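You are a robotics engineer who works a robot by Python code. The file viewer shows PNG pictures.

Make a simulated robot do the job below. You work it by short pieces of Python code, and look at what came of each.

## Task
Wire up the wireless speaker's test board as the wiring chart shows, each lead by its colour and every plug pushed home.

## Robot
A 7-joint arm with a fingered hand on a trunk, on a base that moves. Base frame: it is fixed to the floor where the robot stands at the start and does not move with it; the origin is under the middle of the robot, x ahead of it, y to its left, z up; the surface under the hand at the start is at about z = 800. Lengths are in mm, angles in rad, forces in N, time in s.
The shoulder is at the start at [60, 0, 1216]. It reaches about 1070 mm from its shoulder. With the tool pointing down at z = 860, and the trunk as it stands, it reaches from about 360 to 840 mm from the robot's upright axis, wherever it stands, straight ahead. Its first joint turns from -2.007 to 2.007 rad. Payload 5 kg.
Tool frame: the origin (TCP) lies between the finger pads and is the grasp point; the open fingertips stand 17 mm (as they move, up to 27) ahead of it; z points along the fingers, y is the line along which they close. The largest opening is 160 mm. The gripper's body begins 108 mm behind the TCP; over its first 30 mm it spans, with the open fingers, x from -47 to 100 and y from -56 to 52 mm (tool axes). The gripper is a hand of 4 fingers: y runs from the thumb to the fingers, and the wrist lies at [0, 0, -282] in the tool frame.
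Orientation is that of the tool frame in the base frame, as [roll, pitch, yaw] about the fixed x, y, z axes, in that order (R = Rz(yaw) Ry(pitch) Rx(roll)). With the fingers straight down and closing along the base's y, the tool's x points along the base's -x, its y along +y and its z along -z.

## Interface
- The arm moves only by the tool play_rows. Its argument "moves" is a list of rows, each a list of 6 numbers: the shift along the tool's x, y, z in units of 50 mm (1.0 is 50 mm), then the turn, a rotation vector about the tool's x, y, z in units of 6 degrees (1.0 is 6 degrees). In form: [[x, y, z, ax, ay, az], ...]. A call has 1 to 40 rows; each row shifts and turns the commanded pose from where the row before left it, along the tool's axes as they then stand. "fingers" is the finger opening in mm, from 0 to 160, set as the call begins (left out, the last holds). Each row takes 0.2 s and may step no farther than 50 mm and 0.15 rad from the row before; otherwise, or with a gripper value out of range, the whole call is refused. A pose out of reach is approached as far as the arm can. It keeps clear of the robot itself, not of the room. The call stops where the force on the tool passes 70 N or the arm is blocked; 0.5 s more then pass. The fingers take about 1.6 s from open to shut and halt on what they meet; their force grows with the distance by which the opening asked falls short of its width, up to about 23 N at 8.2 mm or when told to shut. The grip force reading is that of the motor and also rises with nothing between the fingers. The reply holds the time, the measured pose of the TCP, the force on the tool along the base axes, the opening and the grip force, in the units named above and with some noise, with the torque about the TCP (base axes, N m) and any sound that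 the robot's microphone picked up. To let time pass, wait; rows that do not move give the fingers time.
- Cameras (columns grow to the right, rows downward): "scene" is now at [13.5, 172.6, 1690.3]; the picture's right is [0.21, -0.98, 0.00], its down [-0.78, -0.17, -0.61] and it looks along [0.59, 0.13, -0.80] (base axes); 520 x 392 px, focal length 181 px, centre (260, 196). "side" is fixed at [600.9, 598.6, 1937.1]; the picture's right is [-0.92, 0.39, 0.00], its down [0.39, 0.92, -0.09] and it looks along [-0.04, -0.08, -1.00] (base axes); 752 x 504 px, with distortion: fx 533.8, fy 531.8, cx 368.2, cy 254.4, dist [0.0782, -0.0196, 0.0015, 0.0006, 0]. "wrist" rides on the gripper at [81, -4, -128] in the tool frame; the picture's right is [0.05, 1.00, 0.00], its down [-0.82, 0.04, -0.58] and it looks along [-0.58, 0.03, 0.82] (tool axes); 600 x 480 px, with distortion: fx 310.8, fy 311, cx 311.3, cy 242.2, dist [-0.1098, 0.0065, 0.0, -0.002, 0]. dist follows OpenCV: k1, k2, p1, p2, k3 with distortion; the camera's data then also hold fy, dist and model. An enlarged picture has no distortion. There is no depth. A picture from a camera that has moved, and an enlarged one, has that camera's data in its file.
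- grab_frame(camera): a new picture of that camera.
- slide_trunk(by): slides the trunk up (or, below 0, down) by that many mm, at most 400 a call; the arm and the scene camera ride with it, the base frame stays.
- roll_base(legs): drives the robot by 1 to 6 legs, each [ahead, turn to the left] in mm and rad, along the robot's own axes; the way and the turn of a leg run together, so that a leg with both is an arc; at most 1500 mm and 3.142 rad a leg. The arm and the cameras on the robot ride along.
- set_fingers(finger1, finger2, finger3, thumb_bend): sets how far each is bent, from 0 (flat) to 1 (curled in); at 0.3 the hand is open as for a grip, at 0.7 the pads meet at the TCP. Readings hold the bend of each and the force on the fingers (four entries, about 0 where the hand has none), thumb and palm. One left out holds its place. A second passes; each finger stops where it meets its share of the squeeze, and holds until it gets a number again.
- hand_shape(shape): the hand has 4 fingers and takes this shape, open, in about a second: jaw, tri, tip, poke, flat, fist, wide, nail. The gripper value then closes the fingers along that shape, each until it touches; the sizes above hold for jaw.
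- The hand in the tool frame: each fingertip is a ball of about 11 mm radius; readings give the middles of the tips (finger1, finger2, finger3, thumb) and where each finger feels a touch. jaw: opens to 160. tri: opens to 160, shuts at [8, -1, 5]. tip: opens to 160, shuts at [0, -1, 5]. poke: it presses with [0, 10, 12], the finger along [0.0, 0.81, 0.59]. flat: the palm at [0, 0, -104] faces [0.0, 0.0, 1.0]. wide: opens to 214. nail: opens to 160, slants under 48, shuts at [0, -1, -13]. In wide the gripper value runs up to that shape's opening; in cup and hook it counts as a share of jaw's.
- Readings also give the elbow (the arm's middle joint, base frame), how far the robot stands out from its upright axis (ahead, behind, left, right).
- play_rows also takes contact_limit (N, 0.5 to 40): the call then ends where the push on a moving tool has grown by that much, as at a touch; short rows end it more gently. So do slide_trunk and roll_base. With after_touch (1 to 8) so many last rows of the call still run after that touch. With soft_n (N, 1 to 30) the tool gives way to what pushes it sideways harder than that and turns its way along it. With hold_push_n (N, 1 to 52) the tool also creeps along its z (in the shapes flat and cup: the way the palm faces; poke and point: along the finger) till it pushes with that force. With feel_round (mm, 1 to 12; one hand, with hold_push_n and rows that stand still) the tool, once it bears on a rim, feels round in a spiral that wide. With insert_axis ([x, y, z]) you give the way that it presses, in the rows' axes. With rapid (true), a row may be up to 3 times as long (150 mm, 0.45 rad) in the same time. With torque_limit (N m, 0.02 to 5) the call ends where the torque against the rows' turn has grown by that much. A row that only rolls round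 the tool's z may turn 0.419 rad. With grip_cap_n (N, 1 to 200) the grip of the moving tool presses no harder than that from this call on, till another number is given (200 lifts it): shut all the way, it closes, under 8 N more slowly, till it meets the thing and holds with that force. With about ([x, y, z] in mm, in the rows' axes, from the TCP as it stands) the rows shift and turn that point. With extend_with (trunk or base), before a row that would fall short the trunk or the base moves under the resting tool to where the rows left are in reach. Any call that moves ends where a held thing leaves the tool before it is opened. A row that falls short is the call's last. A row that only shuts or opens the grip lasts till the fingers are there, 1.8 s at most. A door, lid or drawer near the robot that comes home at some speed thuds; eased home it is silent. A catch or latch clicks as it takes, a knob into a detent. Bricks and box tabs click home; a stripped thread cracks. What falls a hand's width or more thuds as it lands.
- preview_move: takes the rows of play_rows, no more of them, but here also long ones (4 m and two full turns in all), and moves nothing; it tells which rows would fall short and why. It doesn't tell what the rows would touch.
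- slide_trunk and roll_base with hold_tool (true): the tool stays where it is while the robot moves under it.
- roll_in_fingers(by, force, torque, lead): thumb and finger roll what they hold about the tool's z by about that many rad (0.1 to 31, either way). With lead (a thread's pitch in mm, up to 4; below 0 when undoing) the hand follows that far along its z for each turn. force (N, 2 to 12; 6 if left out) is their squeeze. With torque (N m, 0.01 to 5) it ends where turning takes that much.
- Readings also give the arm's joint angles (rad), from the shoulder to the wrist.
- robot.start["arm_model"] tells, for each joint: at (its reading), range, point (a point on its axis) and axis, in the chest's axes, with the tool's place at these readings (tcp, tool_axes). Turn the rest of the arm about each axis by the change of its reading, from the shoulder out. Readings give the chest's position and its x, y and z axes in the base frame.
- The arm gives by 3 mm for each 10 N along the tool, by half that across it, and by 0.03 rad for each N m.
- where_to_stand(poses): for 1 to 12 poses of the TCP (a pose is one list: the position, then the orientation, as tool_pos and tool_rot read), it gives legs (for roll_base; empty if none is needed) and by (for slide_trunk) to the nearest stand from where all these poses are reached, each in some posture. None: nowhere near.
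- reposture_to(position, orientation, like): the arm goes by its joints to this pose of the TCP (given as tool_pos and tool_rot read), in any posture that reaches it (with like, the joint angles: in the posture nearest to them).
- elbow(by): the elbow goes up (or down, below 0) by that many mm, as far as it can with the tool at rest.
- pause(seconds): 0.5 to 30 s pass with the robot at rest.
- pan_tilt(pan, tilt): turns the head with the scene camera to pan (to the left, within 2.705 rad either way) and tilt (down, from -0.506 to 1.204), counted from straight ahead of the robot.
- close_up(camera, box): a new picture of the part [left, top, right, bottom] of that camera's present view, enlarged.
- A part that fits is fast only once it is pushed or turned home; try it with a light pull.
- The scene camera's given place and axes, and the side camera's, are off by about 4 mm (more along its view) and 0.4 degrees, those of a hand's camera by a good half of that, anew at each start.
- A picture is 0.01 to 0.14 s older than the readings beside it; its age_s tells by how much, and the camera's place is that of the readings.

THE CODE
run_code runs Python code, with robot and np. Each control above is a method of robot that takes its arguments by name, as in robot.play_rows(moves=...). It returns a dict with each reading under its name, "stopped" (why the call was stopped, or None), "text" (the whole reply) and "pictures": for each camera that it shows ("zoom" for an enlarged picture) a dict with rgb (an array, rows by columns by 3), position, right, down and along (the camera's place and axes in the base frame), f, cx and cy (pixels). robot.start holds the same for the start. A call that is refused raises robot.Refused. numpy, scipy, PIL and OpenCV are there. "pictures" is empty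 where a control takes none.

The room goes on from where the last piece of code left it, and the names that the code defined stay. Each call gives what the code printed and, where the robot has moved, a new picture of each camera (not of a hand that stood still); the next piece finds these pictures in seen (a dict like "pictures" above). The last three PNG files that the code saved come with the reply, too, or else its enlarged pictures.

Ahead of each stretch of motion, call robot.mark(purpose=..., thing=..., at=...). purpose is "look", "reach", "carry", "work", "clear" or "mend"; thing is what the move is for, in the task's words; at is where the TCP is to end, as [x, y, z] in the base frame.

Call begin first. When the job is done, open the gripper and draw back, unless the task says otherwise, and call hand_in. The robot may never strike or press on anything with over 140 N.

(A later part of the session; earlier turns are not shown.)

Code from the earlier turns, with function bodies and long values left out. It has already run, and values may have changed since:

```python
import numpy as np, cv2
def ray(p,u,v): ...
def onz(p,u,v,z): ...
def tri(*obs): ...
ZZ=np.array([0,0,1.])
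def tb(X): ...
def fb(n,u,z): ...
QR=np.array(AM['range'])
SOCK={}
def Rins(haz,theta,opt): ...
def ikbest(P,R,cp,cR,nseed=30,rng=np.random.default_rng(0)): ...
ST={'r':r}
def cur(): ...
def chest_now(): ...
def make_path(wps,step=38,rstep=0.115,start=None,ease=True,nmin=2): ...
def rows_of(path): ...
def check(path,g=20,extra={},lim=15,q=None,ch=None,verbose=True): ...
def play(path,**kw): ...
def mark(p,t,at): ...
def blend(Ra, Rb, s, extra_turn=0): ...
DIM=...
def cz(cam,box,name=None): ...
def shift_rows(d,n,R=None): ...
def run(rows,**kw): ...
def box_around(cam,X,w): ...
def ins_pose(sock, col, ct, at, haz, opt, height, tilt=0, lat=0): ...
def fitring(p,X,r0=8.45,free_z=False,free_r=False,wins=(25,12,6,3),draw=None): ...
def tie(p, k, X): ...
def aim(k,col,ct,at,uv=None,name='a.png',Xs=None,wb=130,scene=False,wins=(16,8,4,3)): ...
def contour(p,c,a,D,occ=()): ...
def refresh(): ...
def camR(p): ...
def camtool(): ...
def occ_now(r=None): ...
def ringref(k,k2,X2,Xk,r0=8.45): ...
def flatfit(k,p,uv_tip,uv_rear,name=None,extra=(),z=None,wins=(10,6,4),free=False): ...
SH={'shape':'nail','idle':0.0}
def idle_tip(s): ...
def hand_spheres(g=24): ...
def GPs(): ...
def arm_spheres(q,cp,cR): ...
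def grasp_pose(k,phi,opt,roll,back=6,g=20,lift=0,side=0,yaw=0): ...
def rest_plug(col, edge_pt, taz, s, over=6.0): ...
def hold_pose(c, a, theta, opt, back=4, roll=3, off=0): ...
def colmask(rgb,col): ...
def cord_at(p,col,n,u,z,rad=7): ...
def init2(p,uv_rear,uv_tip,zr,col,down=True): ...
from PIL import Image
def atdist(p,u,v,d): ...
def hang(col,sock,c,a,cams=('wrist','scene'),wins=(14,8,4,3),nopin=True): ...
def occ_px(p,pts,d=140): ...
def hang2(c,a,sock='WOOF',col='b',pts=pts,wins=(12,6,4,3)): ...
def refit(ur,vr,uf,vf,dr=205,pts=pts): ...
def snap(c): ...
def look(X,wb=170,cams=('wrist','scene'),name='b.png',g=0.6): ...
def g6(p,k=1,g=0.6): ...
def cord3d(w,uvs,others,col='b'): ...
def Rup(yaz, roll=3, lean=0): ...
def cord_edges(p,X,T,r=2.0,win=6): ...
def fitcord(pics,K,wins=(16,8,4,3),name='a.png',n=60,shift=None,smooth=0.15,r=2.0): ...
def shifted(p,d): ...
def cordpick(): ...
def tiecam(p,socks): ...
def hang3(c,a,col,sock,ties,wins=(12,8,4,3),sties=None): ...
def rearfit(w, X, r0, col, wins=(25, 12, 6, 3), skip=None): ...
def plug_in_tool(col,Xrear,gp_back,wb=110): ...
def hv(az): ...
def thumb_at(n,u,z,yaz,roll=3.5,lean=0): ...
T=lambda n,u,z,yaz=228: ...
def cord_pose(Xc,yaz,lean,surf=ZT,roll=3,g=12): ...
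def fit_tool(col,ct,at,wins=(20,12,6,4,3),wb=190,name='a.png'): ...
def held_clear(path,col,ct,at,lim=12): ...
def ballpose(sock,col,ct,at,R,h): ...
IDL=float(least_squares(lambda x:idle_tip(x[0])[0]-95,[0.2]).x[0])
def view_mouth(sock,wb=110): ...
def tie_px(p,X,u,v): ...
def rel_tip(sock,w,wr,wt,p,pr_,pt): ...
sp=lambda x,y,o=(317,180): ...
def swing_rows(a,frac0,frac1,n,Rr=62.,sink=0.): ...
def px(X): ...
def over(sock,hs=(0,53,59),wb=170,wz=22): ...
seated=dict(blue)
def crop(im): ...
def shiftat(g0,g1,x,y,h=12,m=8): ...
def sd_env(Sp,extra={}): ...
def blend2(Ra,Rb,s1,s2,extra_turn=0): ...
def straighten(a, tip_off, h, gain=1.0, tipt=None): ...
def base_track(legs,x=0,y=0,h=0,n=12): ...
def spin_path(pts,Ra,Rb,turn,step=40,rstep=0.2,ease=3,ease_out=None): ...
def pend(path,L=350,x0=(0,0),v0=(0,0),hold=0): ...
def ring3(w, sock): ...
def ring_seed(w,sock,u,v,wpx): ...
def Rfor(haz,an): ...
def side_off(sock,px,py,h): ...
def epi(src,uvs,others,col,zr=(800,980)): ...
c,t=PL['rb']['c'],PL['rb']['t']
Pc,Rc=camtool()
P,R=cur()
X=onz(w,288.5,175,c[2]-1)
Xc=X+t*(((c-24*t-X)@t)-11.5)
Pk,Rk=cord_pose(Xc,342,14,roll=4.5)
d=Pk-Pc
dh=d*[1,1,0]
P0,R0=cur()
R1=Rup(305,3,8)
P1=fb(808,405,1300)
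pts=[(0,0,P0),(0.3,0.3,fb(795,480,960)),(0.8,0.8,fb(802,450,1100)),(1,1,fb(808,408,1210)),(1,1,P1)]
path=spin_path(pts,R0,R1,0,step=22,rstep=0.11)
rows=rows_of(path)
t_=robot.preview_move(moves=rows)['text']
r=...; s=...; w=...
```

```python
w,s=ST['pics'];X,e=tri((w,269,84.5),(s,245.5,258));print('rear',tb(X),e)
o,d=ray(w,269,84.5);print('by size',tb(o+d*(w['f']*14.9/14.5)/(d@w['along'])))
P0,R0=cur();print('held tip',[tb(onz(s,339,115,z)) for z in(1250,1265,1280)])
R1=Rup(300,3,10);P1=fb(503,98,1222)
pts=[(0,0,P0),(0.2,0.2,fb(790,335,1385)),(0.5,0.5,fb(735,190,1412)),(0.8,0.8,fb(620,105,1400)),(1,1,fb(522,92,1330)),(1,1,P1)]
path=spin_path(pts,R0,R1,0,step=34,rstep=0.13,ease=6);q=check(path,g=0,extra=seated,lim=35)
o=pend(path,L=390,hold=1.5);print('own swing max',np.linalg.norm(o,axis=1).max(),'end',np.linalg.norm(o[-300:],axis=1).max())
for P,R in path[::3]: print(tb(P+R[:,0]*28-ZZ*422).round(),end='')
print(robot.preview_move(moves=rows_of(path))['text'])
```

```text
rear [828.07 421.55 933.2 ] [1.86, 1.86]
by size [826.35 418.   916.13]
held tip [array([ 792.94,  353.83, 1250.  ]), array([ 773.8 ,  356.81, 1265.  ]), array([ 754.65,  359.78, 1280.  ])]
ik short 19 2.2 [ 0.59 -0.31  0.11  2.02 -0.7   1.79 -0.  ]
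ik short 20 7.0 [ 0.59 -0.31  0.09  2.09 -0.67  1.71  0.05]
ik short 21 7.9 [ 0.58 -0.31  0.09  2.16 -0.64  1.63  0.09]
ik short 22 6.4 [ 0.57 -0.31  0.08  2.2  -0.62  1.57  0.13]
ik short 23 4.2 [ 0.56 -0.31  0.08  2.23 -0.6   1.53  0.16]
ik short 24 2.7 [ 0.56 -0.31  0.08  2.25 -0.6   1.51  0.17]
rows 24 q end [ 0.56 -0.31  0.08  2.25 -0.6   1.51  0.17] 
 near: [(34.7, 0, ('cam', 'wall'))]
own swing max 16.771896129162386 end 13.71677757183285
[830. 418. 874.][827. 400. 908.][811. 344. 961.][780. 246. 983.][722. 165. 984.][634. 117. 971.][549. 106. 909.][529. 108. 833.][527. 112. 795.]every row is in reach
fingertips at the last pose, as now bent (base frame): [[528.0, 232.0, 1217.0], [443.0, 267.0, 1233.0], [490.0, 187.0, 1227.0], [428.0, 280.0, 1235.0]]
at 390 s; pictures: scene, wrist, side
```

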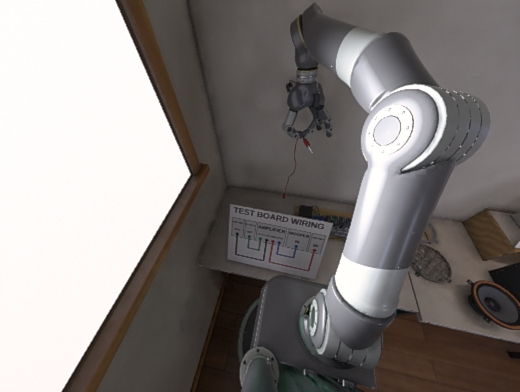

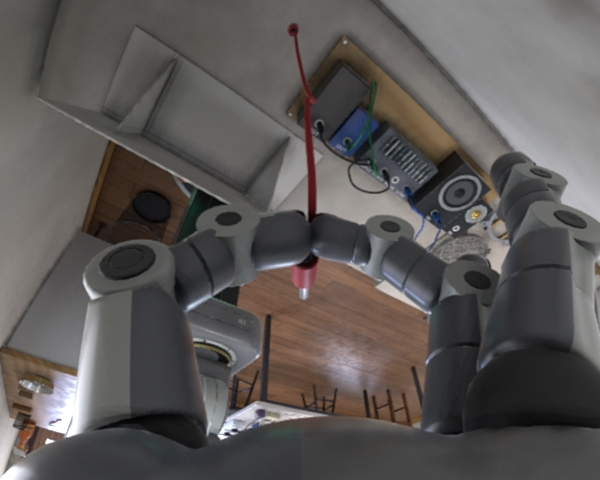

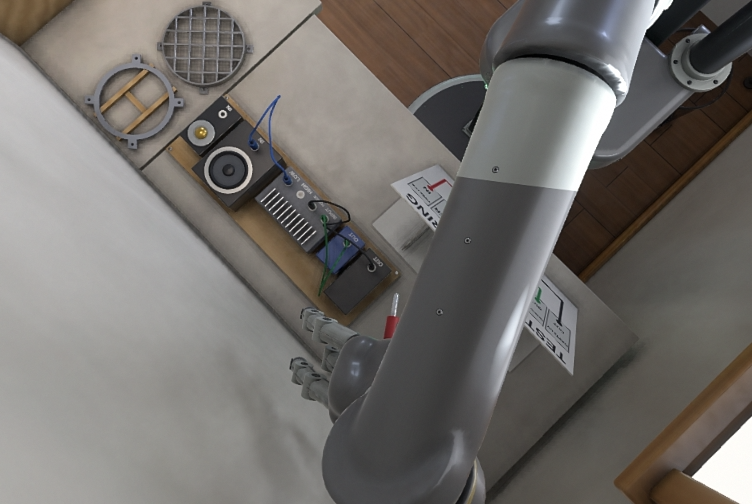

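```python
R1=Rup(300,3,14);P1=fb(514,86,1224)
pts=[(0,0,P0),(0.2,0.2,fb(792,340,1390)),(0.5,0.5,fb(738,190,1418)),(0.8,0.8,fb(630,95,1402)),(1,1,fb(535,80,1325)),(1,1,P1)]
path=spin_path(pts,R0,R1,0,step=34,rstep=0.13,ease=6);q=check(path,g=0,extra=seated,lim=30)
t_=robot.preview_move(moves=rows_of(path))['text'];print(t_)
if t_.startswith('every'):
    r=play(path)
    p=cz('side',box_around('side',fb(560,60,830),220));s=cz('scene',box_around('scene',fb(540,80,950),130));w=cz('wrist',[100,0,500,320])
    Image.fromarray(g6(p,2)).save('a.png');Image.fromarray(g6(s,2,0.5)).save('s.png');Image.fromarray(g6(w,2)).save('b.png');ST['pics']=[w,p,s]
```

```text
rows 24 q end [ 0.57 -0.25  0.12  2.19 -0.66  1.54  0.2 ] 
 near: []
every row is in reach
fingertips at the last pose, as now bent (base frame): [[542.0, 224.0, 1217.0], [458.0, 260.0, 1235.0], [504.0, 180.0, 1232.0], [443.0, 273.0, 1237.0]]
t 399.0 stop None | pos [ 513.51   85.96 1225.1 ] F [ 0.1  -0.57  0.4 ] M [0.03, -0.01, 0.04] gap 0.0 gf 6.8 [0.0, 0.1, 0.0, 0.1, 0.0, 0.0]
  tips [[29.8, 94.1, 5.3], [-0.1, 7.9, -11.3], [-31.2, 94.1, 4.8], [-0.1, -12.0, -13.9]] q [0.578, -0.248, 0.127, 2.187, -0.66, 1.545, 0.199] chest z 1217.8
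   ["joints allow a turn about the tool's z of: [2.967, -3.316]"]
  err [-0.49 -0.04  1.1 ] [ 0.05 -0.04  0.04]
at 399 s; pictures: scene, wrist, side, a.png, s.png, b.png
```

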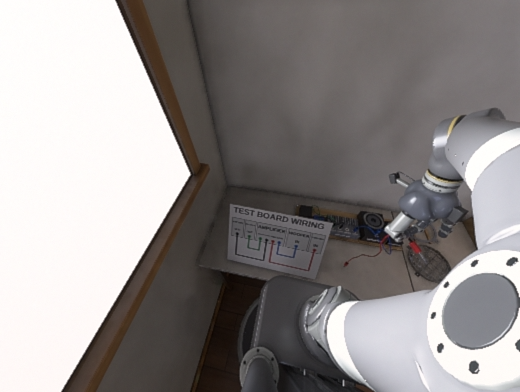

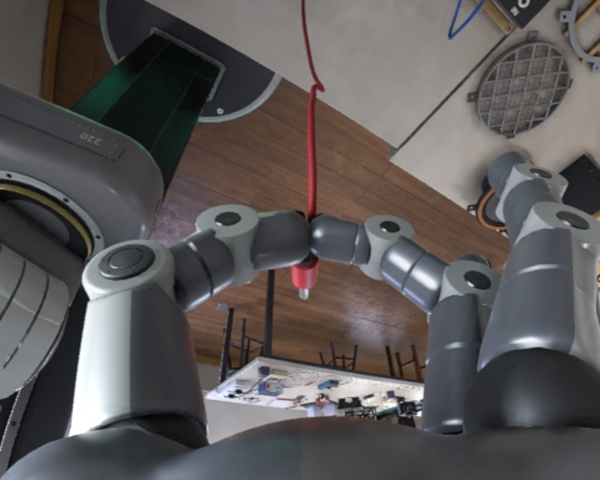

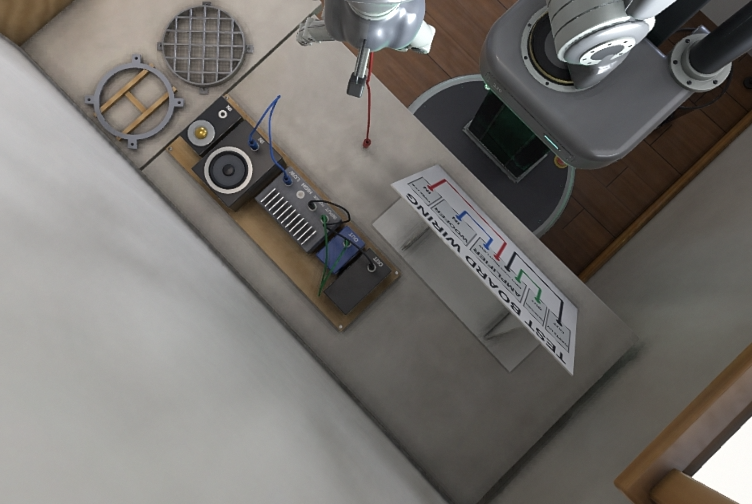

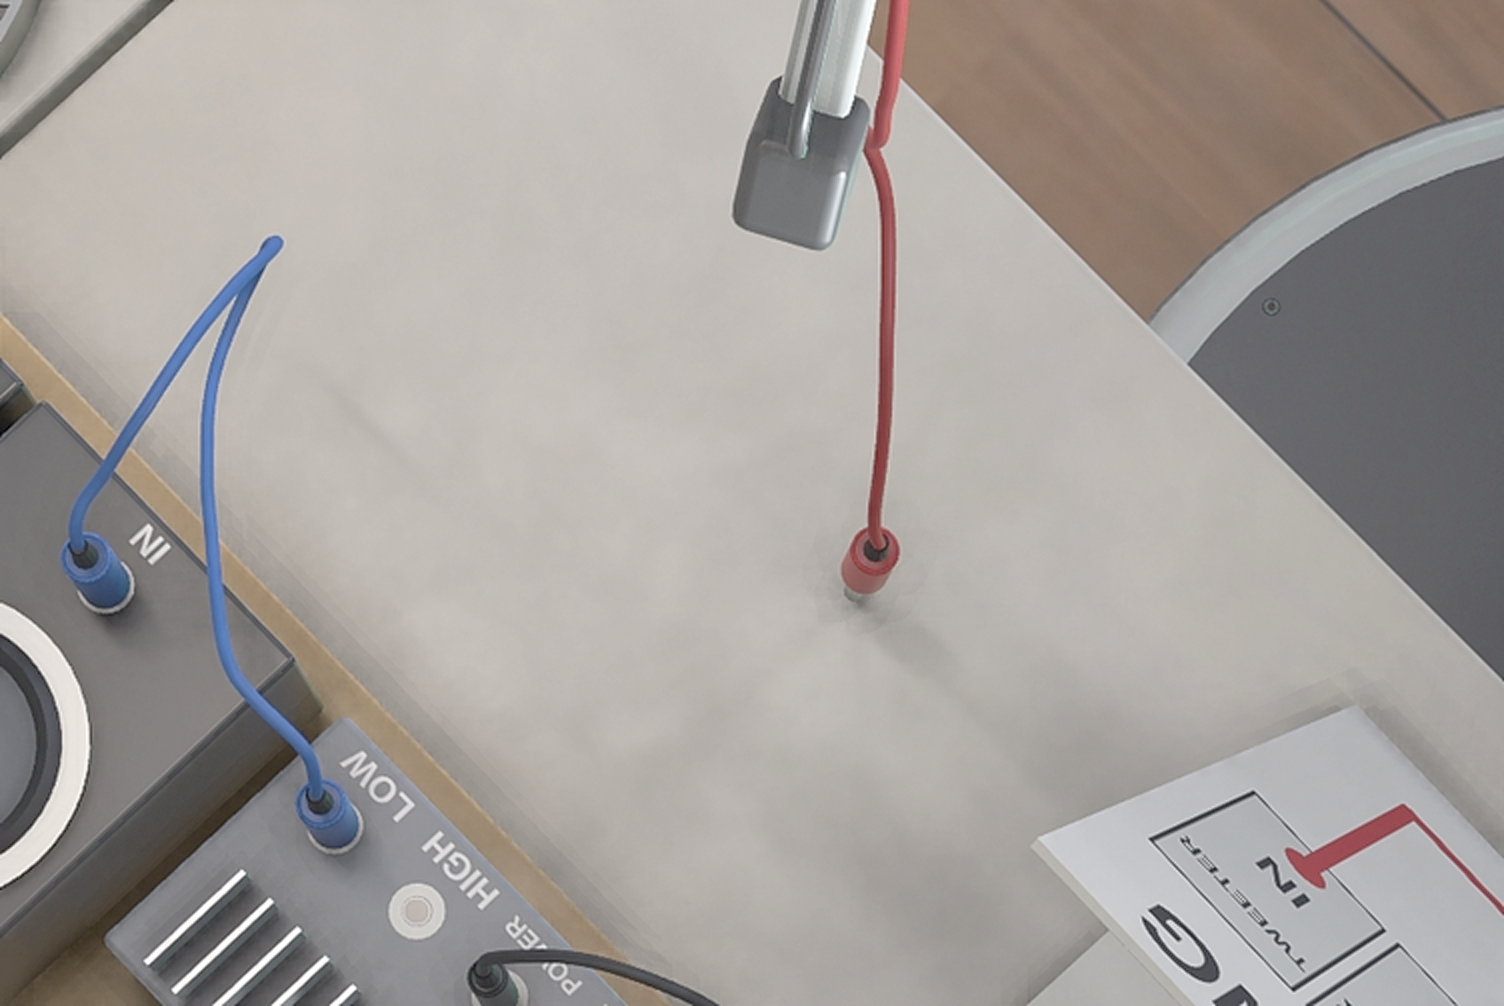

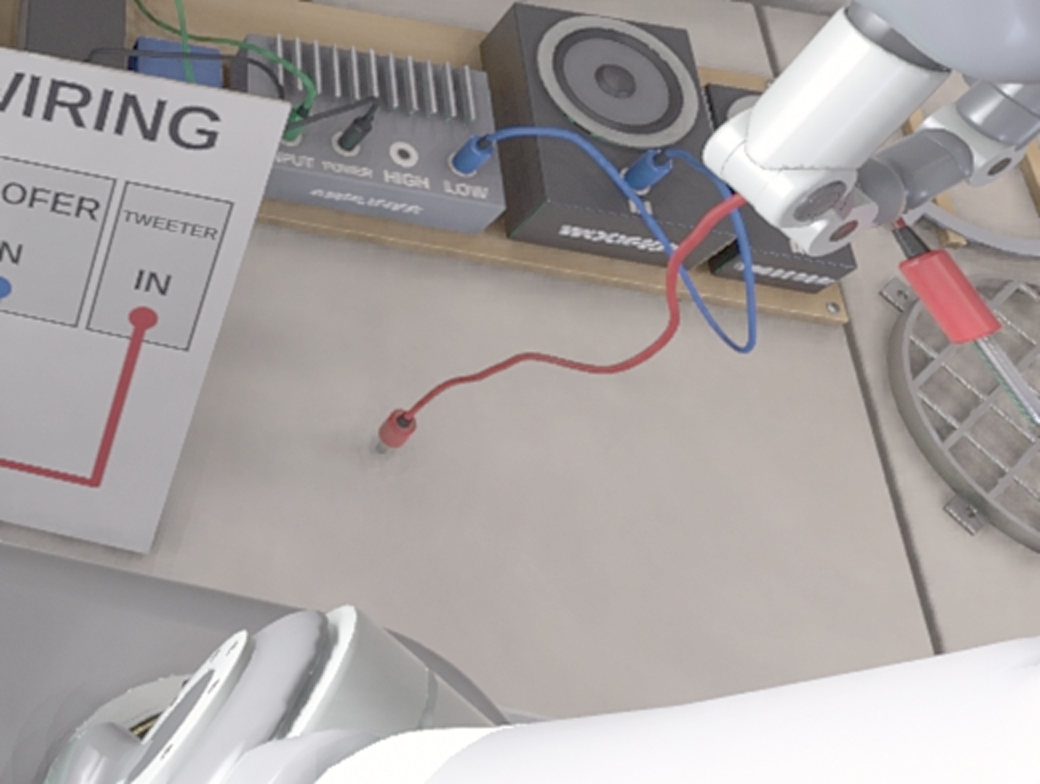

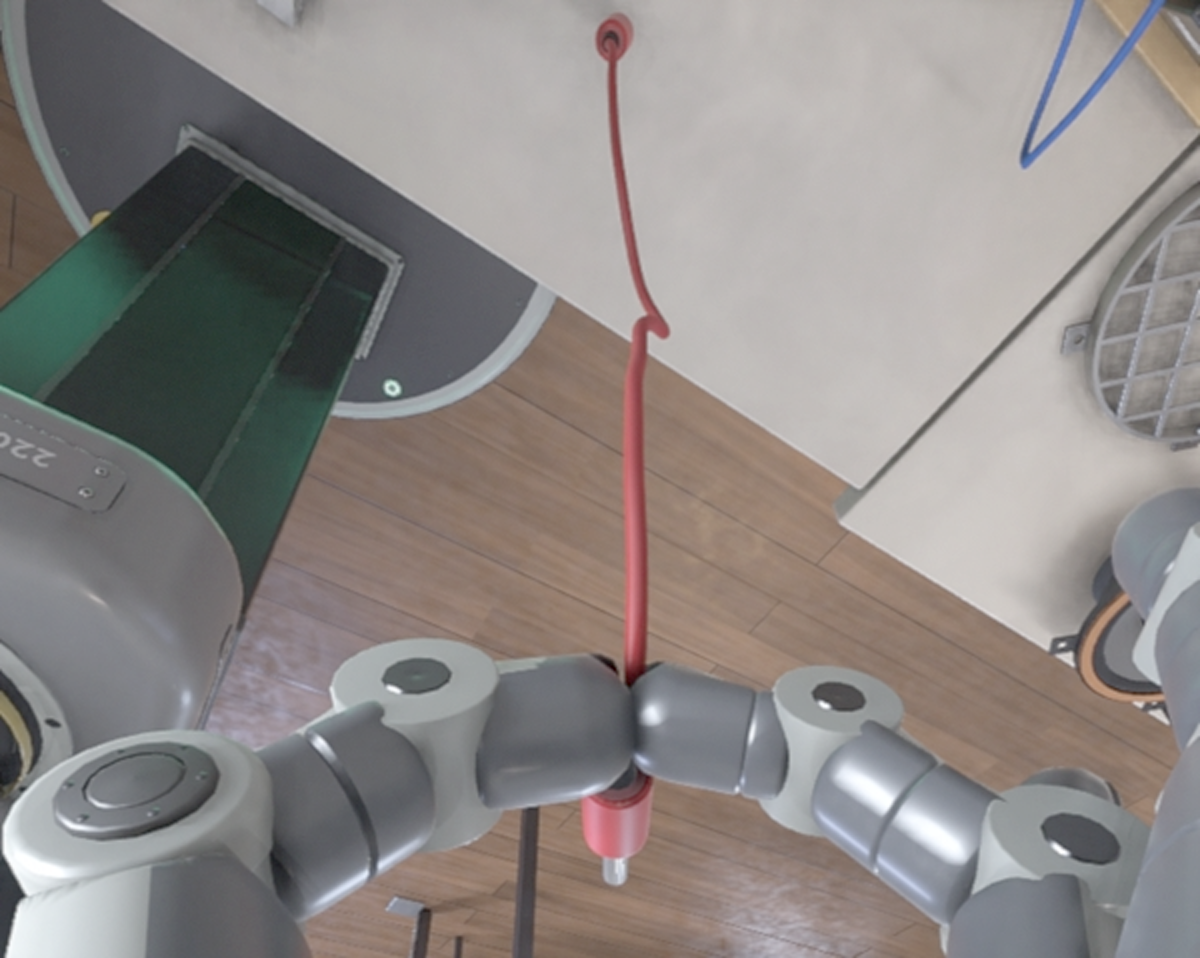

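```python
from PIL import Image
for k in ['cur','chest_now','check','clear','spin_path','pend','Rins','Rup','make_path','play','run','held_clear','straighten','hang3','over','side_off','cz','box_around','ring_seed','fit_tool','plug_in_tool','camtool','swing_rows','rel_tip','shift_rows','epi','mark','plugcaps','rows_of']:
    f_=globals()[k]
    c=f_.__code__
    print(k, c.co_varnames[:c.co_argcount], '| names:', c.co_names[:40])
P,R=cur(); print(tb(P),R)
s=robot.grab_frame(camera='side'); sc=robot.grab_frame(camera='scene'); w=robot.grab_frame(camera='wrist')
Image.fromarray(s['pictures']['side']['rgb']).resize((1504,1008),Image.LANCZOS).save('a.png')
Image.fromarray(sc['pictures']['scene']['rgb']).resize((1560,1176),Image.LANCZOS).save('b.png')
Image.fromarray(w['pictures']['wrist']['rgb']).resize((1200,960),Image.LANCZOS).save('c.png')
print(s['text'][:1500])
```

```text
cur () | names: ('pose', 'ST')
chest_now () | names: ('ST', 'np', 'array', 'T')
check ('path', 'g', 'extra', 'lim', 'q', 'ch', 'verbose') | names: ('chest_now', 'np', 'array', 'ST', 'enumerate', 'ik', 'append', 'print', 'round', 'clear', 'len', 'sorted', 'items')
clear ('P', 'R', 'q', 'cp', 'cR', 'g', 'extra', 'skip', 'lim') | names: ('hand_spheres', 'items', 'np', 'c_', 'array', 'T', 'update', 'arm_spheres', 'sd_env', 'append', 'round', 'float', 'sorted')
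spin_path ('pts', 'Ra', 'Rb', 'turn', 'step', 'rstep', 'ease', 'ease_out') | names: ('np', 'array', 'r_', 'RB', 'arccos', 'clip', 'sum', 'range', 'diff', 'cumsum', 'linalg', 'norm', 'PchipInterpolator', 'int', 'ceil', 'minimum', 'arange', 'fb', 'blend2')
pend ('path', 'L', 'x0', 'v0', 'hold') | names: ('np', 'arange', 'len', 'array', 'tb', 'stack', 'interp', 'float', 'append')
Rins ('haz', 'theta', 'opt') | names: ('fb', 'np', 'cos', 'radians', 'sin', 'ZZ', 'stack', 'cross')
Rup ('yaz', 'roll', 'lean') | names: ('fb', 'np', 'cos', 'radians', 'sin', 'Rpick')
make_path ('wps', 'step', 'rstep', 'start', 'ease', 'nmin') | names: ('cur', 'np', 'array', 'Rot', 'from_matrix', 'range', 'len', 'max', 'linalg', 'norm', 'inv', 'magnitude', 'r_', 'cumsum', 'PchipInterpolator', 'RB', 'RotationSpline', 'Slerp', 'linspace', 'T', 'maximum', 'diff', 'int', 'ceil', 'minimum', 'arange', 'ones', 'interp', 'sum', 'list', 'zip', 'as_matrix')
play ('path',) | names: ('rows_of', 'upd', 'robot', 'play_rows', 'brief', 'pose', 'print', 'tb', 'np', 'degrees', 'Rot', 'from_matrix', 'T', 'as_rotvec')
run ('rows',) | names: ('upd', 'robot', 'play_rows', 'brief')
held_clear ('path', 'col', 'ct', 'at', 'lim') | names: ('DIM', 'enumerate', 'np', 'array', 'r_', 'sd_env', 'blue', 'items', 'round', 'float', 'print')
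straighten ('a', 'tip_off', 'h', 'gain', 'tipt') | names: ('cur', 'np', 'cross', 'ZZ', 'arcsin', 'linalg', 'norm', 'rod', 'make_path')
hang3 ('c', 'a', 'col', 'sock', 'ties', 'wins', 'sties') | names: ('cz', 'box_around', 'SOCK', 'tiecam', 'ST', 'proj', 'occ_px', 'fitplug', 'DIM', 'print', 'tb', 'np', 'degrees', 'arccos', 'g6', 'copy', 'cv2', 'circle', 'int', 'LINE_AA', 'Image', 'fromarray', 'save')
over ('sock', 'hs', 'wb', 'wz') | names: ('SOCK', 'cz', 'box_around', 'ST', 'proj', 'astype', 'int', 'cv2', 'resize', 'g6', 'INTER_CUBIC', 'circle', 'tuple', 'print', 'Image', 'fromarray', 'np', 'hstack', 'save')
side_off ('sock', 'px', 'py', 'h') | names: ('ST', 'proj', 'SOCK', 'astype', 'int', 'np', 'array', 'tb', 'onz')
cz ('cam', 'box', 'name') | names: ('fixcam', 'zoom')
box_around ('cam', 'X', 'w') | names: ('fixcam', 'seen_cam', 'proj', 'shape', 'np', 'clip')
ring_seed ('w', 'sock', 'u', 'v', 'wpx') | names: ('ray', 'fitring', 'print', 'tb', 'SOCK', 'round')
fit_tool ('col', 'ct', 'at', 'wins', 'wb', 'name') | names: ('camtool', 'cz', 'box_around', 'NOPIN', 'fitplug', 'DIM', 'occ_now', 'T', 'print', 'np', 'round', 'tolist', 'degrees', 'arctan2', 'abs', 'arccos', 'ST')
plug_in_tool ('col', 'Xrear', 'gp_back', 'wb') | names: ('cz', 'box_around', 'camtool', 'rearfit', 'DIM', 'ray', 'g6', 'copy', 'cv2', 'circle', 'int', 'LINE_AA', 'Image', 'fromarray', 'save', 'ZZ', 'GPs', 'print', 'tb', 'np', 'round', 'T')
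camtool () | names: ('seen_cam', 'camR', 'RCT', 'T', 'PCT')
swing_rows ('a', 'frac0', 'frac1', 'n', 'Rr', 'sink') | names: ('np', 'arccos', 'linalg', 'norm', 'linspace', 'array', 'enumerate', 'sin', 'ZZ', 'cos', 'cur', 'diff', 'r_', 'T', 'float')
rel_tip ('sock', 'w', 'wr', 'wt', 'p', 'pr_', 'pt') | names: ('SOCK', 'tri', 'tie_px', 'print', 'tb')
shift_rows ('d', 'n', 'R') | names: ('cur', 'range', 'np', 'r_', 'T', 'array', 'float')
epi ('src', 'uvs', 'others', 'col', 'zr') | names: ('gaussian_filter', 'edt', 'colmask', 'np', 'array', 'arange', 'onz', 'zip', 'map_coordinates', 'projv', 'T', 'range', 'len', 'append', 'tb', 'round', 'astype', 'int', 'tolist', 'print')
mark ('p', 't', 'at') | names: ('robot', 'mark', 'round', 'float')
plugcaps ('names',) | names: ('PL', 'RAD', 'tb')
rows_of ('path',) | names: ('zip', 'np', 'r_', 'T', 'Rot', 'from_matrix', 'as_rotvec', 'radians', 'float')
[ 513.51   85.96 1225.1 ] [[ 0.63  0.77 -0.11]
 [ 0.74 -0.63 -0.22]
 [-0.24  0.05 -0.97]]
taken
at 399 s; pictures: a.png, b.png, c.png
```

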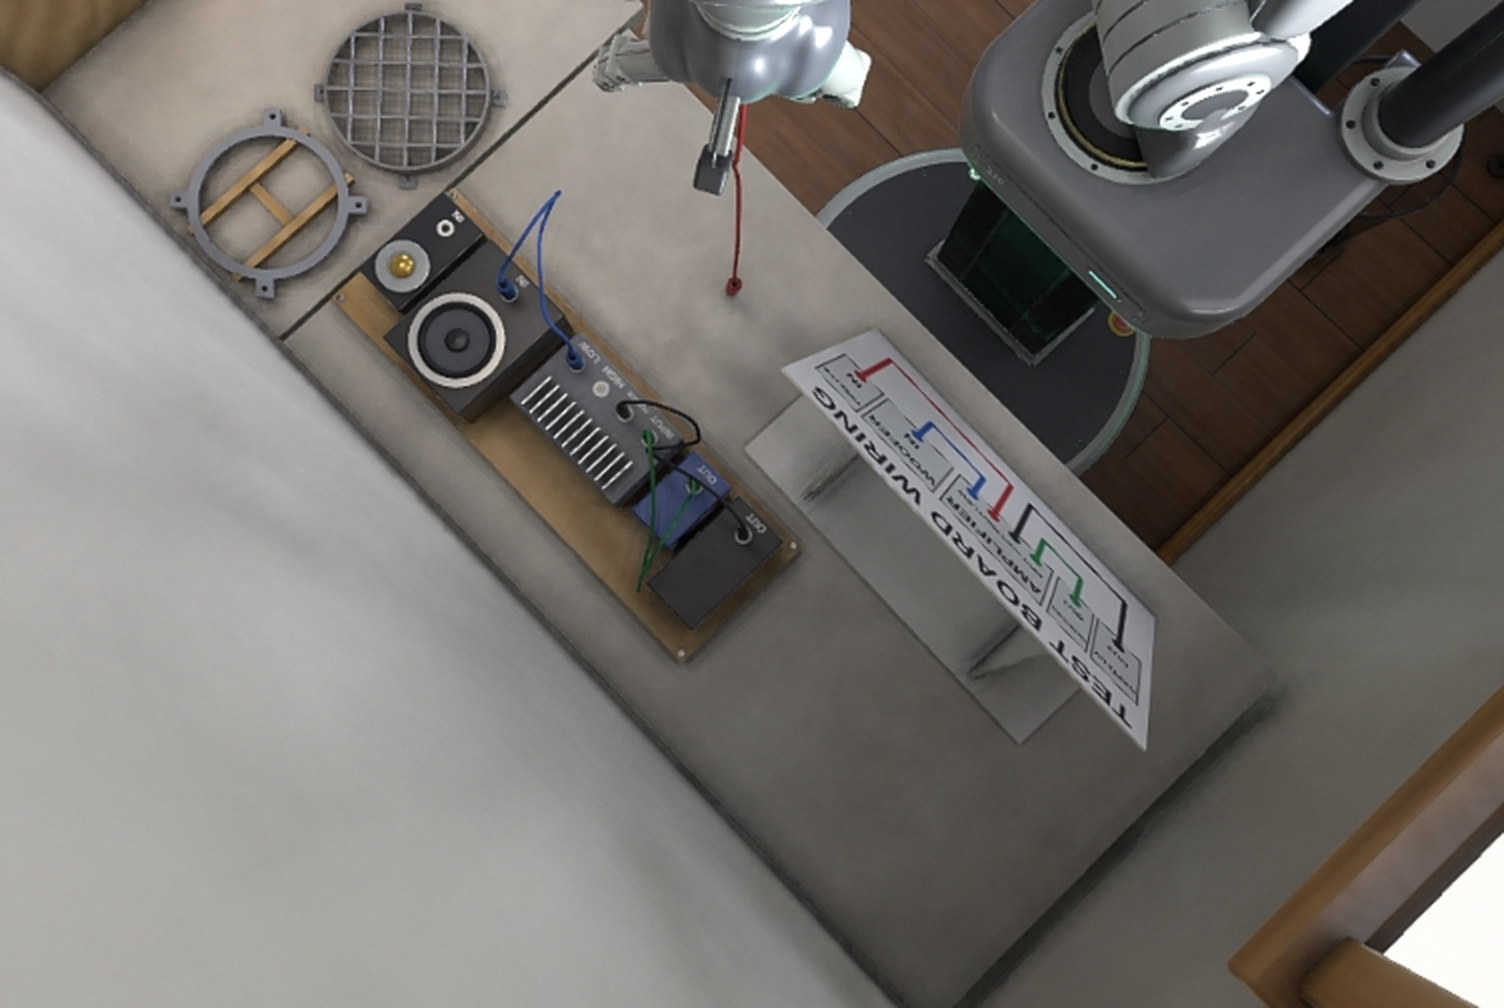

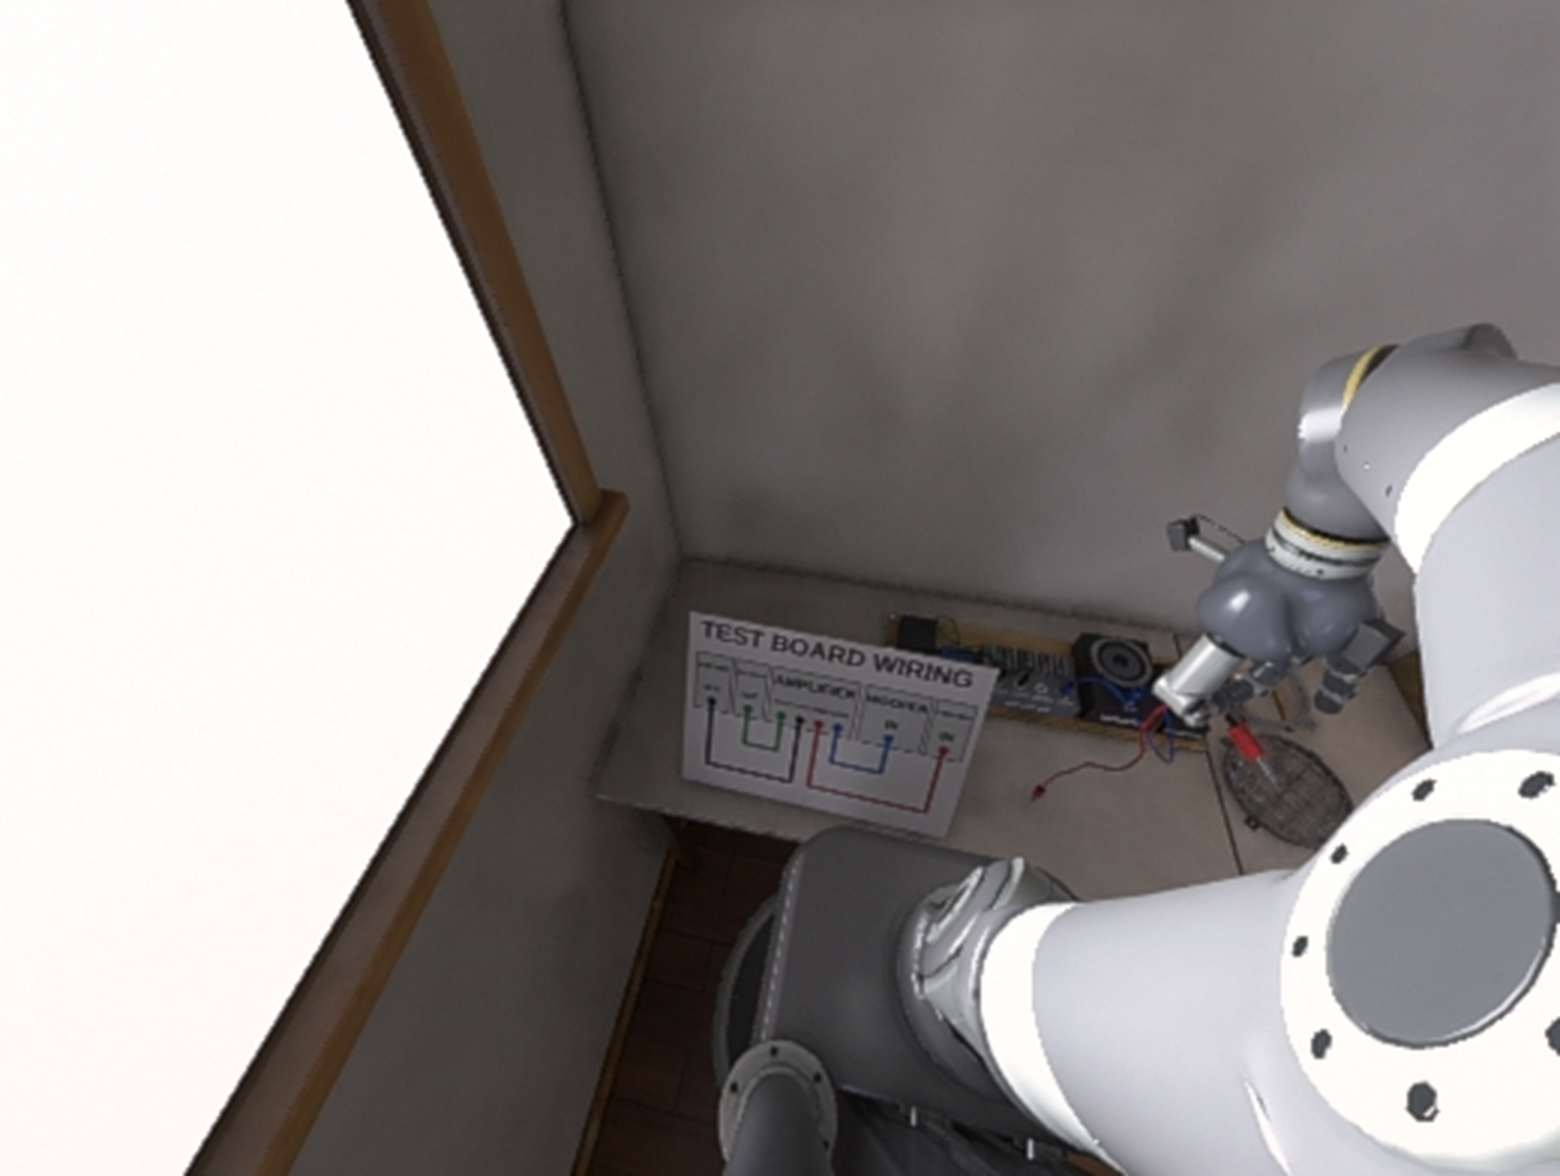

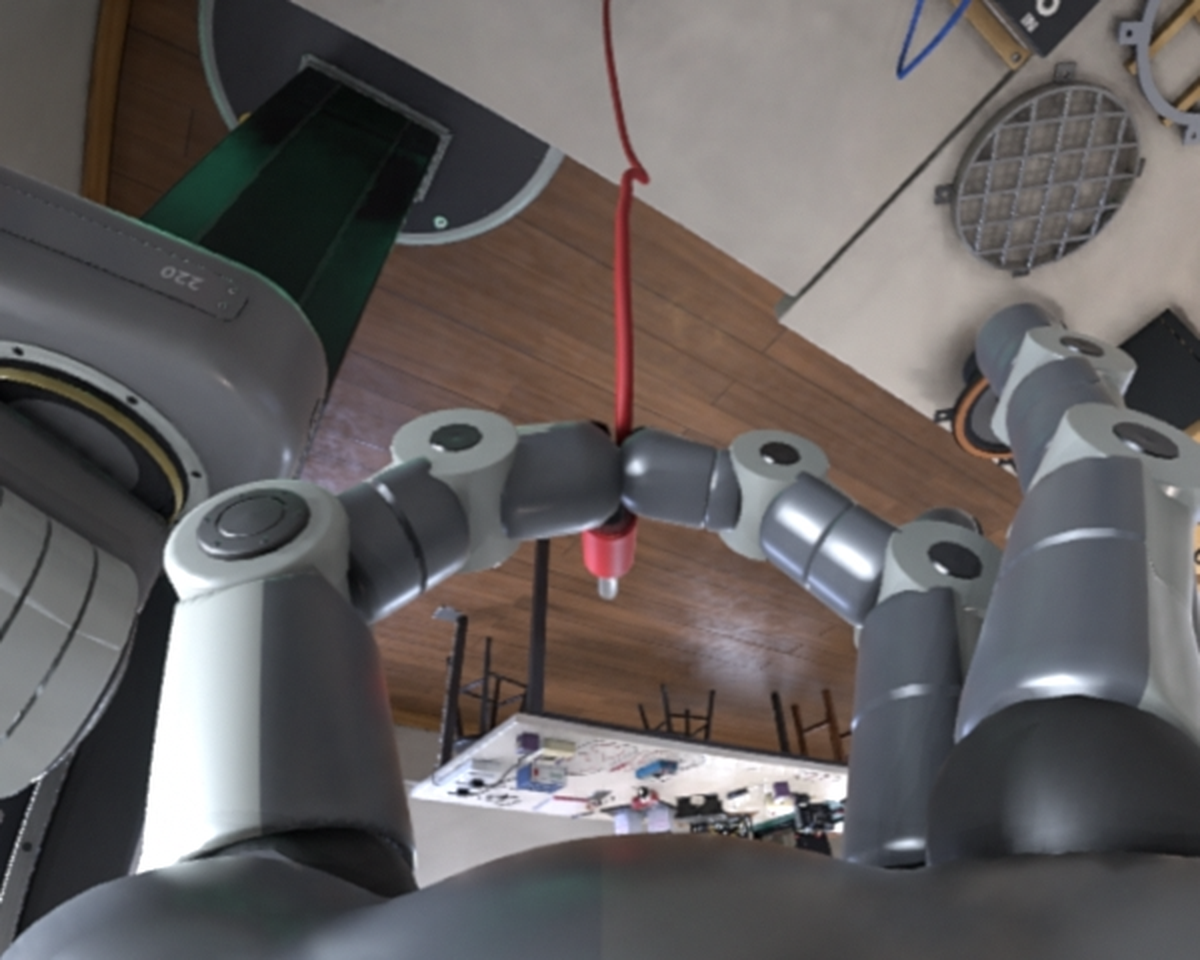

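```python
np.set_printoptions(precision=2,suppress=True,linewidth=170)
P,R=cur()
def axb(R): return np.array([tb(R[:,i]) for i in range(3)])
print('tb0',tb(np.zeros(3)))
print('now',axb(R))
Rt=Rins(218,70,'M'); print(axb(Rt))
print({k:tb(v) for k,v in SOCK.items()})
print(DIM)
print(seated.keys() if isinstance(seated,dict) else seated)
print(SH, IDL)
import dis
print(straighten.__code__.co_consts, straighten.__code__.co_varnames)
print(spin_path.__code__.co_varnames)
print(ST.keys())
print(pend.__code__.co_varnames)
```

```text
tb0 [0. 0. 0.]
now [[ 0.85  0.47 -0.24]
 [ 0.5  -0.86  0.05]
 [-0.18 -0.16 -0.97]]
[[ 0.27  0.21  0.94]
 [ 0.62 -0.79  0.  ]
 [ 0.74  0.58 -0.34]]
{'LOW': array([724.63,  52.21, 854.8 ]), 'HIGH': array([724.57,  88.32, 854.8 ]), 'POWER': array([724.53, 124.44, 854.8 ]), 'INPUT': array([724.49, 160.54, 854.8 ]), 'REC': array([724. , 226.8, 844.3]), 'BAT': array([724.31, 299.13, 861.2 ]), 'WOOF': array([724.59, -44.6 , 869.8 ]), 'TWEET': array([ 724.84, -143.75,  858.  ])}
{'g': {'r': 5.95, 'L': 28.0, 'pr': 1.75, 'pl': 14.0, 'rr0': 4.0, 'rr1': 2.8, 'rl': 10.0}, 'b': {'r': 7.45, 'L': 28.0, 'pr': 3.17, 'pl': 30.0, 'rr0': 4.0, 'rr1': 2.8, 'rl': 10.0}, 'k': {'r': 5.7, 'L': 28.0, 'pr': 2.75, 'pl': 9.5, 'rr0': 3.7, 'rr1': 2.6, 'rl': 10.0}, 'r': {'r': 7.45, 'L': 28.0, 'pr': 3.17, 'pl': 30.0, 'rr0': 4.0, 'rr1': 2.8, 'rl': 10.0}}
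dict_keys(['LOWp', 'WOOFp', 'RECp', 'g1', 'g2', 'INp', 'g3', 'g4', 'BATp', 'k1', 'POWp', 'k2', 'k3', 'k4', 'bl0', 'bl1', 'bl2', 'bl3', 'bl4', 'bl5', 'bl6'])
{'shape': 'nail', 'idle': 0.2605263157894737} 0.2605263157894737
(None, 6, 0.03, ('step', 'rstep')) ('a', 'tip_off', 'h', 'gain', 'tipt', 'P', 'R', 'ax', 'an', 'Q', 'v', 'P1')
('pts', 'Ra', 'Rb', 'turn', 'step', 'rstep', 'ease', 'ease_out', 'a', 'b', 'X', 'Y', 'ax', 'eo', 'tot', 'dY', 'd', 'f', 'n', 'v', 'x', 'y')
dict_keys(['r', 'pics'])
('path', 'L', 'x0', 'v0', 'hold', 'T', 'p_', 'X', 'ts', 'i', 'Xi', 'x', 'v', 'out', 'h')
at 399 s; pictures: none, as the robot has not moved
```

```python
P,R=cur(); cp,cR=chest_now()
Rt=Rins(218,72,'M')
se=np.array([-12,-1.5,-3.]); at_r=np.array([-np.sin(np.radians(73)),0,np.cos(np.radians(73))])
tip_t=se+68*at_r
Pt=SOCK['TWEET']+ZZ*18-Rt@tip_t
print(tb(Pt))
wps=[(fb(520,20,1200),blend(R,Rt,0.12)),(fb(540,-90,1135),blend(R,Rt,0.40)),(fb(610,-170,1050),blend(R,Rt,0.72)),(fb(695,-162,995),blend(R,Rt,0.96)),(Pt,Rt)]
path=make_path(wps,step=24,rstep=0.09)
print(len(path))
qs=check(path,g=0,extra=seated,lim=20)
ct_r=se+24*at_r
for (Pp,Rp) in path[::2]:
    print(tb(Pp), tb(Pp+Rp@tip_t), round(np.linalg.norm(tb(Pp)-[548,105,799])))
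```

```text
[ 731.87 -140.16  954.48]
25
rows 24 q end [ 1.18  1.15  0.05  1.38  0.62  1.72 -1.49] 
 near: []
[ 513.51   85.96 1225.1 ] [ 444.47   47.9  1227.19] 428
[ 515.29   63.96 1217.74] [ 446.47   25.5  1215.36] 422
[ 519.87   21.02 1200.47] [ 452.18  -17.75 1188.83] 411
[ 525.26  -20.35 1179.9 ] [ 459.96  -58.63 1157.76] 402
[ 532.03  -59.97 1156.49] [ 470.66  -96.66 1123.22] 394
[ 542.42  -96.57 1129.81] [ 486.77 -130.39 1085.31] 387
[ 559.87 -130.3  1103.  ] [ 510.41 -160.64 1049.58] 385
[ 583.94 -158.63 1075.23] [ 541.82 -184.62 1013.82] 384
[ 612.63 -169.98 1047.73] [ 580.11 -190.02  978.73] 376
[ 647.35 -168.13 1025.38] [ 625.39 -181.45  950.81] 368
[ 686.9  -163.44 1001.41] [ 674.42 -170.6   923.86] 364
[ 718.95 -150.62  970.74] [ 710.71 -155.    892.43] 352
[ 731.87 -140.16  954.48] [ 724.84 -143.75  876.  ] 344
at 399 s; pictures: none, as the robot has not moved
```

```python
cp,cR=chest_now()
print(ST['r'].keys())
qn=np.array(ST['r']['joints']) if 'joints' in ST['r'] else None
print(qn, QR)
for yaz in (170,180,190,200,210,225):
    for lean in (0,14):
        Pp,Rp=cord_pose(fb(555,0,801),yaz,lean)[:2]
        o=ikbest(Pp,Rp,cp,cR)
        print(yaz,lean,o)
```

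```text
dict_keys(['stopped', 'text', 'time', 'tool_pos', 'tool_rot', 'wrist_force', 'moment', 'finger_gap', 'gripper_force', 'shape', 'bend', 'finger forces', 'fingertips', 'joint angles', 'elbow', "joints allow a turn about the tool's z of", 'trunk travel left (down, up)', 'robot x, y, heading', 'stands out', 'chest position', 'chest axes', 'head pan, tilt', 'pictures'])
None [[-1.95  1.95]
 [-0.31  2.71]
 [-2.57  2.57]
 [ 0.03  2.57]
 [-2.86  2.86]
 [-2.86  2.86]
 [-3.    3.  ]]
170 0 [array([ 0.79,  0.79,  0.06,  2.2 ,  2.86, -0.24, -0.19]), array([ 0.99,  0.81,  0.27,  2.2 , -0.96,  0.34, -3.  ]), array([ 0.64,  0.79, -0.1 ,  2.2 , -2.86, -0.24, -0.7 ]), array([ 0.5 ,  0.81, -0.25,  2.2 , -2.4 , -0.29, -1.1 ]), array([ 0.89,  0.8 ,  0.17,  2.2 ,  2.55, -0.29,  0.12]), array([ 0.48,  0.81, -0.26,  2.2 ,  0.63,  0.3 ,  1.86]), array([ 0.74,  0.79,  0.  ,  2.2 , -0.21,  0.23,  2.66]), array([ 0.59,  0.8 , -0.15,  2.2 ,  0.32,  0.25,  2.17])]
170 14 [array([ 0.91,  0.84,  0.05,  2.07, -2.74, -0.51, -0.83]), array([ 0.85,  0.84, -0.01,  2.07,  0.23,  0.53,  1.97]), array([ 1.24,  0.9 ,  0.41,  2.07,  2.86, -0.54, -0.24]), array([ 1.09,  0.86,  0.26,  2.07, -0.24,  0.5 ,  2.39]), array([ 0.72,  0.84, -0.15,  2.07, -2.4 , -0.58, -1.08])]
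180 0 [array([ 1.11,  0.85,  0.41,  2.2 , -1.23,  0.44, -3.  ]), array([ 0.54,  0.8 , -0.2 ,  2.2 , -2.56, -0.25, -1.14]), array([ 0.85,  0.79,  0.13,  2.2 ,  2.61, -0.26, -0.12]), array([ 0.66,  0.79, -0.07,  2.2 ,  0.04,  0.22,  2.27]), array([ 0.62,  0.79, -0.11,  2.2 , -2.86, -0.23, -0.88]), array([ 0.54,  0.8 , -0.2 ,  2.2 ,  0.46,  0.25,  1.87]), array([ 0.84,  0.79,  0.12,  2.2 , -0.63,  0.26,  2.87]), array([ 0.75,  0.79,  0.02,  2.2 , -0.32,  0.23,  2.59])]
180 14 [array([ 1.2 ,  0.9 ,  0.4 ,  2.05,  2.86, -0.58, -0.36]), array([ 0.75,  0.85, -0.1 ,  2.05, -2.57, -0.58, -1.08]), array([ 0.82,  0.84, -0.02,  2.05,  0.16,  0.56,  1.87]), array([ 0.56,  0.88, -0.31,  2.05, -2.26, -0.67, -1.29])]
190 0 [array([ 0.83,  0.79,  0.11,  2.21,  2.6 , -0.25, -0.28]), array([ 0.61,  0.79, -0.12,  2.21, -2.86, -0.21, -1.05]), array([ 0.5 ,  0.8 , -0.23,  2.21,  0.56,  0.25,  1.61]), array([ 0.63,  0.79, -0.09,  2.21,  0.09,  0.21,  2.06]), array([ 0.86,  0.79,  0.14,  2.21, -0.76,  0.27,  2.81]), array([ 0.5 ,  0.81, -0.24,  2.21, -2.44, -0.26, -1.42])]
190 14 [array([ 1.15,  0.9 ,  0.37,  2.04,  2.86, -0.62, -0.49]), array([ 0.66,  0.86, -0.17,  2.04,  0.29,  0.62,  1.6 ]), array([ 0.71,  0.85, -0.11,  2.04, -2.63, -0.6 , -1.16]), array([ 0.93,  0.85,  0.12,  2.04, -0.16,  0.57,  2.  ])]
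200 0 [array([ 0.45,  0.81, -0.29,  2.21,  0.72,  0.27,  1.29]), array([ 0.74,  0.78,  0.02,  2.21,  2.86, -0.21, -0.71]), array([ 0.9 ,  0.8 ,  0.19,  2.21,  2.38, -0.28, -0.23]), array([ 0.7 ,  0.78, -0.02,  2.21, -0.23,  0.2 ,  2.19]), array([ 0.81,  0.79,  0.09,  2.21, -0.65,  0.23,  2.56]), array([ 0.42,  0.82, -0.32,  2.21, -2.22, -0.28, -1.77]), array([ 0.57,  0.79, -0.16,  2.21,  0.34,  0.21,  1.66]), array([ 0.61,  0.79, -0.12,  2.21, -2.86, -0.2 , -1.23]), array([ 0.27,  0.87, -0.47,  2.21, -1.91, -0.4 , -1.97])]
200 14 [array([ 0.71,  0.85, -0.09,  2.03,  0.1 ,  0.61,  1.62]), array([ 0.78,  0.85, -0.01,  2.03, -2.86, -0.59, -1.11]), array([ 0.61,  0.87, -0.21,  2.03, -2.55, -0.63, -1.35]), array([ 0.95,  0.86,  0.18,  2.03, -0.33,  0.6 ,  1.98]), array([ 1.1 ,  0.89,  0.34,  2.03,  2.86, -0.64, -0.62])]
210 0 [array([ 0.85,  0.79,  0.14,  2.22,  2.43, -0.25, -0.47]), array([ 0.53,  0.8 , -0.2 ,  2.22,  0.49,  0.21,  1.34]), array([ 0.57,  0.79, -0.15,  2.22, -2.74, -0.19, -1.52]), array([ 0.67,  0.78, -0.05,  2.22, -0.12,  0.18,  1.93]), array([ 0.5 ,  0.8 , -0.23,  2.22, -2.44, -0.22, -1.78]), array([ 0.87,  0.79,  0.16,  2.22, -0.9 ,  0.26,  2.61]), array([ 0.72,  0.78,  0.  ,  2.22,  2.86, -0.19, -0.89]), array([ 0.76,  0.78,  0.04,  2.22, -0.53,  0.2 ,  2.3 ])]
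210 14 [array([ 0.73,  0.85, -0.04,  2.02, -0.07,  0.6 ,  1.62]), array([ 1.04,  0.89,  0.31,  2.02,  2.86, -0.65, -0.76]), array([ 0.9 ,  0.86,  0.15,  2.02, -0.37,  0.61,  1.87]), array([ 0.61,  0.86, -0.18,  2.02, -2.68, -0.62, -1.39])]
225 0 [array([ 0.47,  0.8 , -0.26,  2.23, -2.3 , -0.22, -2.17]), array([ 0.48,  0.8 , -0.24,  2.23,  0.69,  0.21,  0.91]), array([ 0.71,  0.78, -0.01,  2.23,  2.86, -0.17, -1.15]), array([ 0.83,  0.79,  0.11,  2.23, -0.84,  0.22,  2.32]), array([ 0.85,  0.79,  0.14,  2.23,  2.34, -0.23, -0.64]), array([ 0.57,  0.79, -0.15,  2.23,  0.36,  0.17,  1.22]), array([ 0.6 ,  0.79, -0.12,  2.23, -2.86, -0.16, -1.68])]
225 14 [array([ 0.75,  0.85,  0.03,  2.02, -0.28,  0.6 ,  1.58]), array([ 0.94,  0.87,  0.24,  2.02,  2.86, -0.65, -0.97]), array([ 0.6 ,  0.86, -0.14,  2.02, -2.84, -0.6 , -1.48])]
at 399 s; pictures: none, as the robot has not moved
```

```python
mark('carry','red lead, plug to TWEETER IN',Pt)
r=play(path)
print(r['text'][:900] if r else None)
Xp=SOCK['TWEET']+ZZ*40
w=cz('wrist',box_around('wrist',Xp,200)); p=cz('side',box_around('side',Xp,110)); s=cz('scene',box_around('scene',Xp,80))
ST['pics']=[w,p,s]
for im,nm in zip((w,p,s),'abc'):
    Image.fromarray(g6(im)).save(nm+'.png')
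```

```text
t 404.4 stop None | pos [ 734.07 -139.49  954.1 ] F [-0.99  0.48  0.  ] M [0.0, 0.0, -0.01] gap 0.0 gf 7.3 [0.0, 0.0, 0.0, 0.1, 0.0, 0.1]
  tips [[30.6, 95.4, 4.5], [-0.1, 7.9, -11.3], [-29.9, 95.9, 5.2], [-0.1, -11.8, -12.9]] q [1.192, 1.15, 0.07, 1.381, 0.616, 1.698, -1.478] chest z 1217.8
   ["joints allow a turn about the tool's z of: [5.236, -2.618]"]
  err [ 2.21  0.66 -0.38] [-0.32  0.01  0.01]
time: 404.4
tool_pos: [736.2, 127.8, 954.1]
tool_rot: [3.128, -1.253, 1.036]
wrist_force: [-1.1, 0.1, 0.0]
moment: [0.0, 0.0, -0.01]
finger_gap: 0.0
gripper_force: 7.3
shape: nail
bend: [0.27, 0.75, 0.27, 0.85]
finger forces: [0.0, 0.0, 0.0, 0.1, 0.0, 0.1]
fingertips: [[30.6, 95.4, 4.5], [-0.1, 7.9, -11.3], [-29.9, 95.9, 5.2], [-0.1, -11.8, -12.9]]
joint angles: [1.192, 1.15, 0.07, 1.381, 0.616, 1.698, -1.478]
elbow: [407.2, 76.0, 1341.4]
joints allow a turn about the tool's z of: [5.236, -2.618]
trunk travel left (down, up): [-827.0, 163.0]
robot x, y, heading: [104.4, 327.9, 0.345]
stands out: [614.0, 302.0, 345.0, 635.0]
chest position: [103.2, 328.6, 1217.8]
chest axes: [[0.9406, 0.3395, -0.0002], [-0.3395, 0.9406, 0.0002], [0.0002, -0.0001, 1.0]]
head pan, tilt: [0.209, 0.92]
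at 405 s; pictures: scene, wrist, side, a.png, b.png, c.png
```

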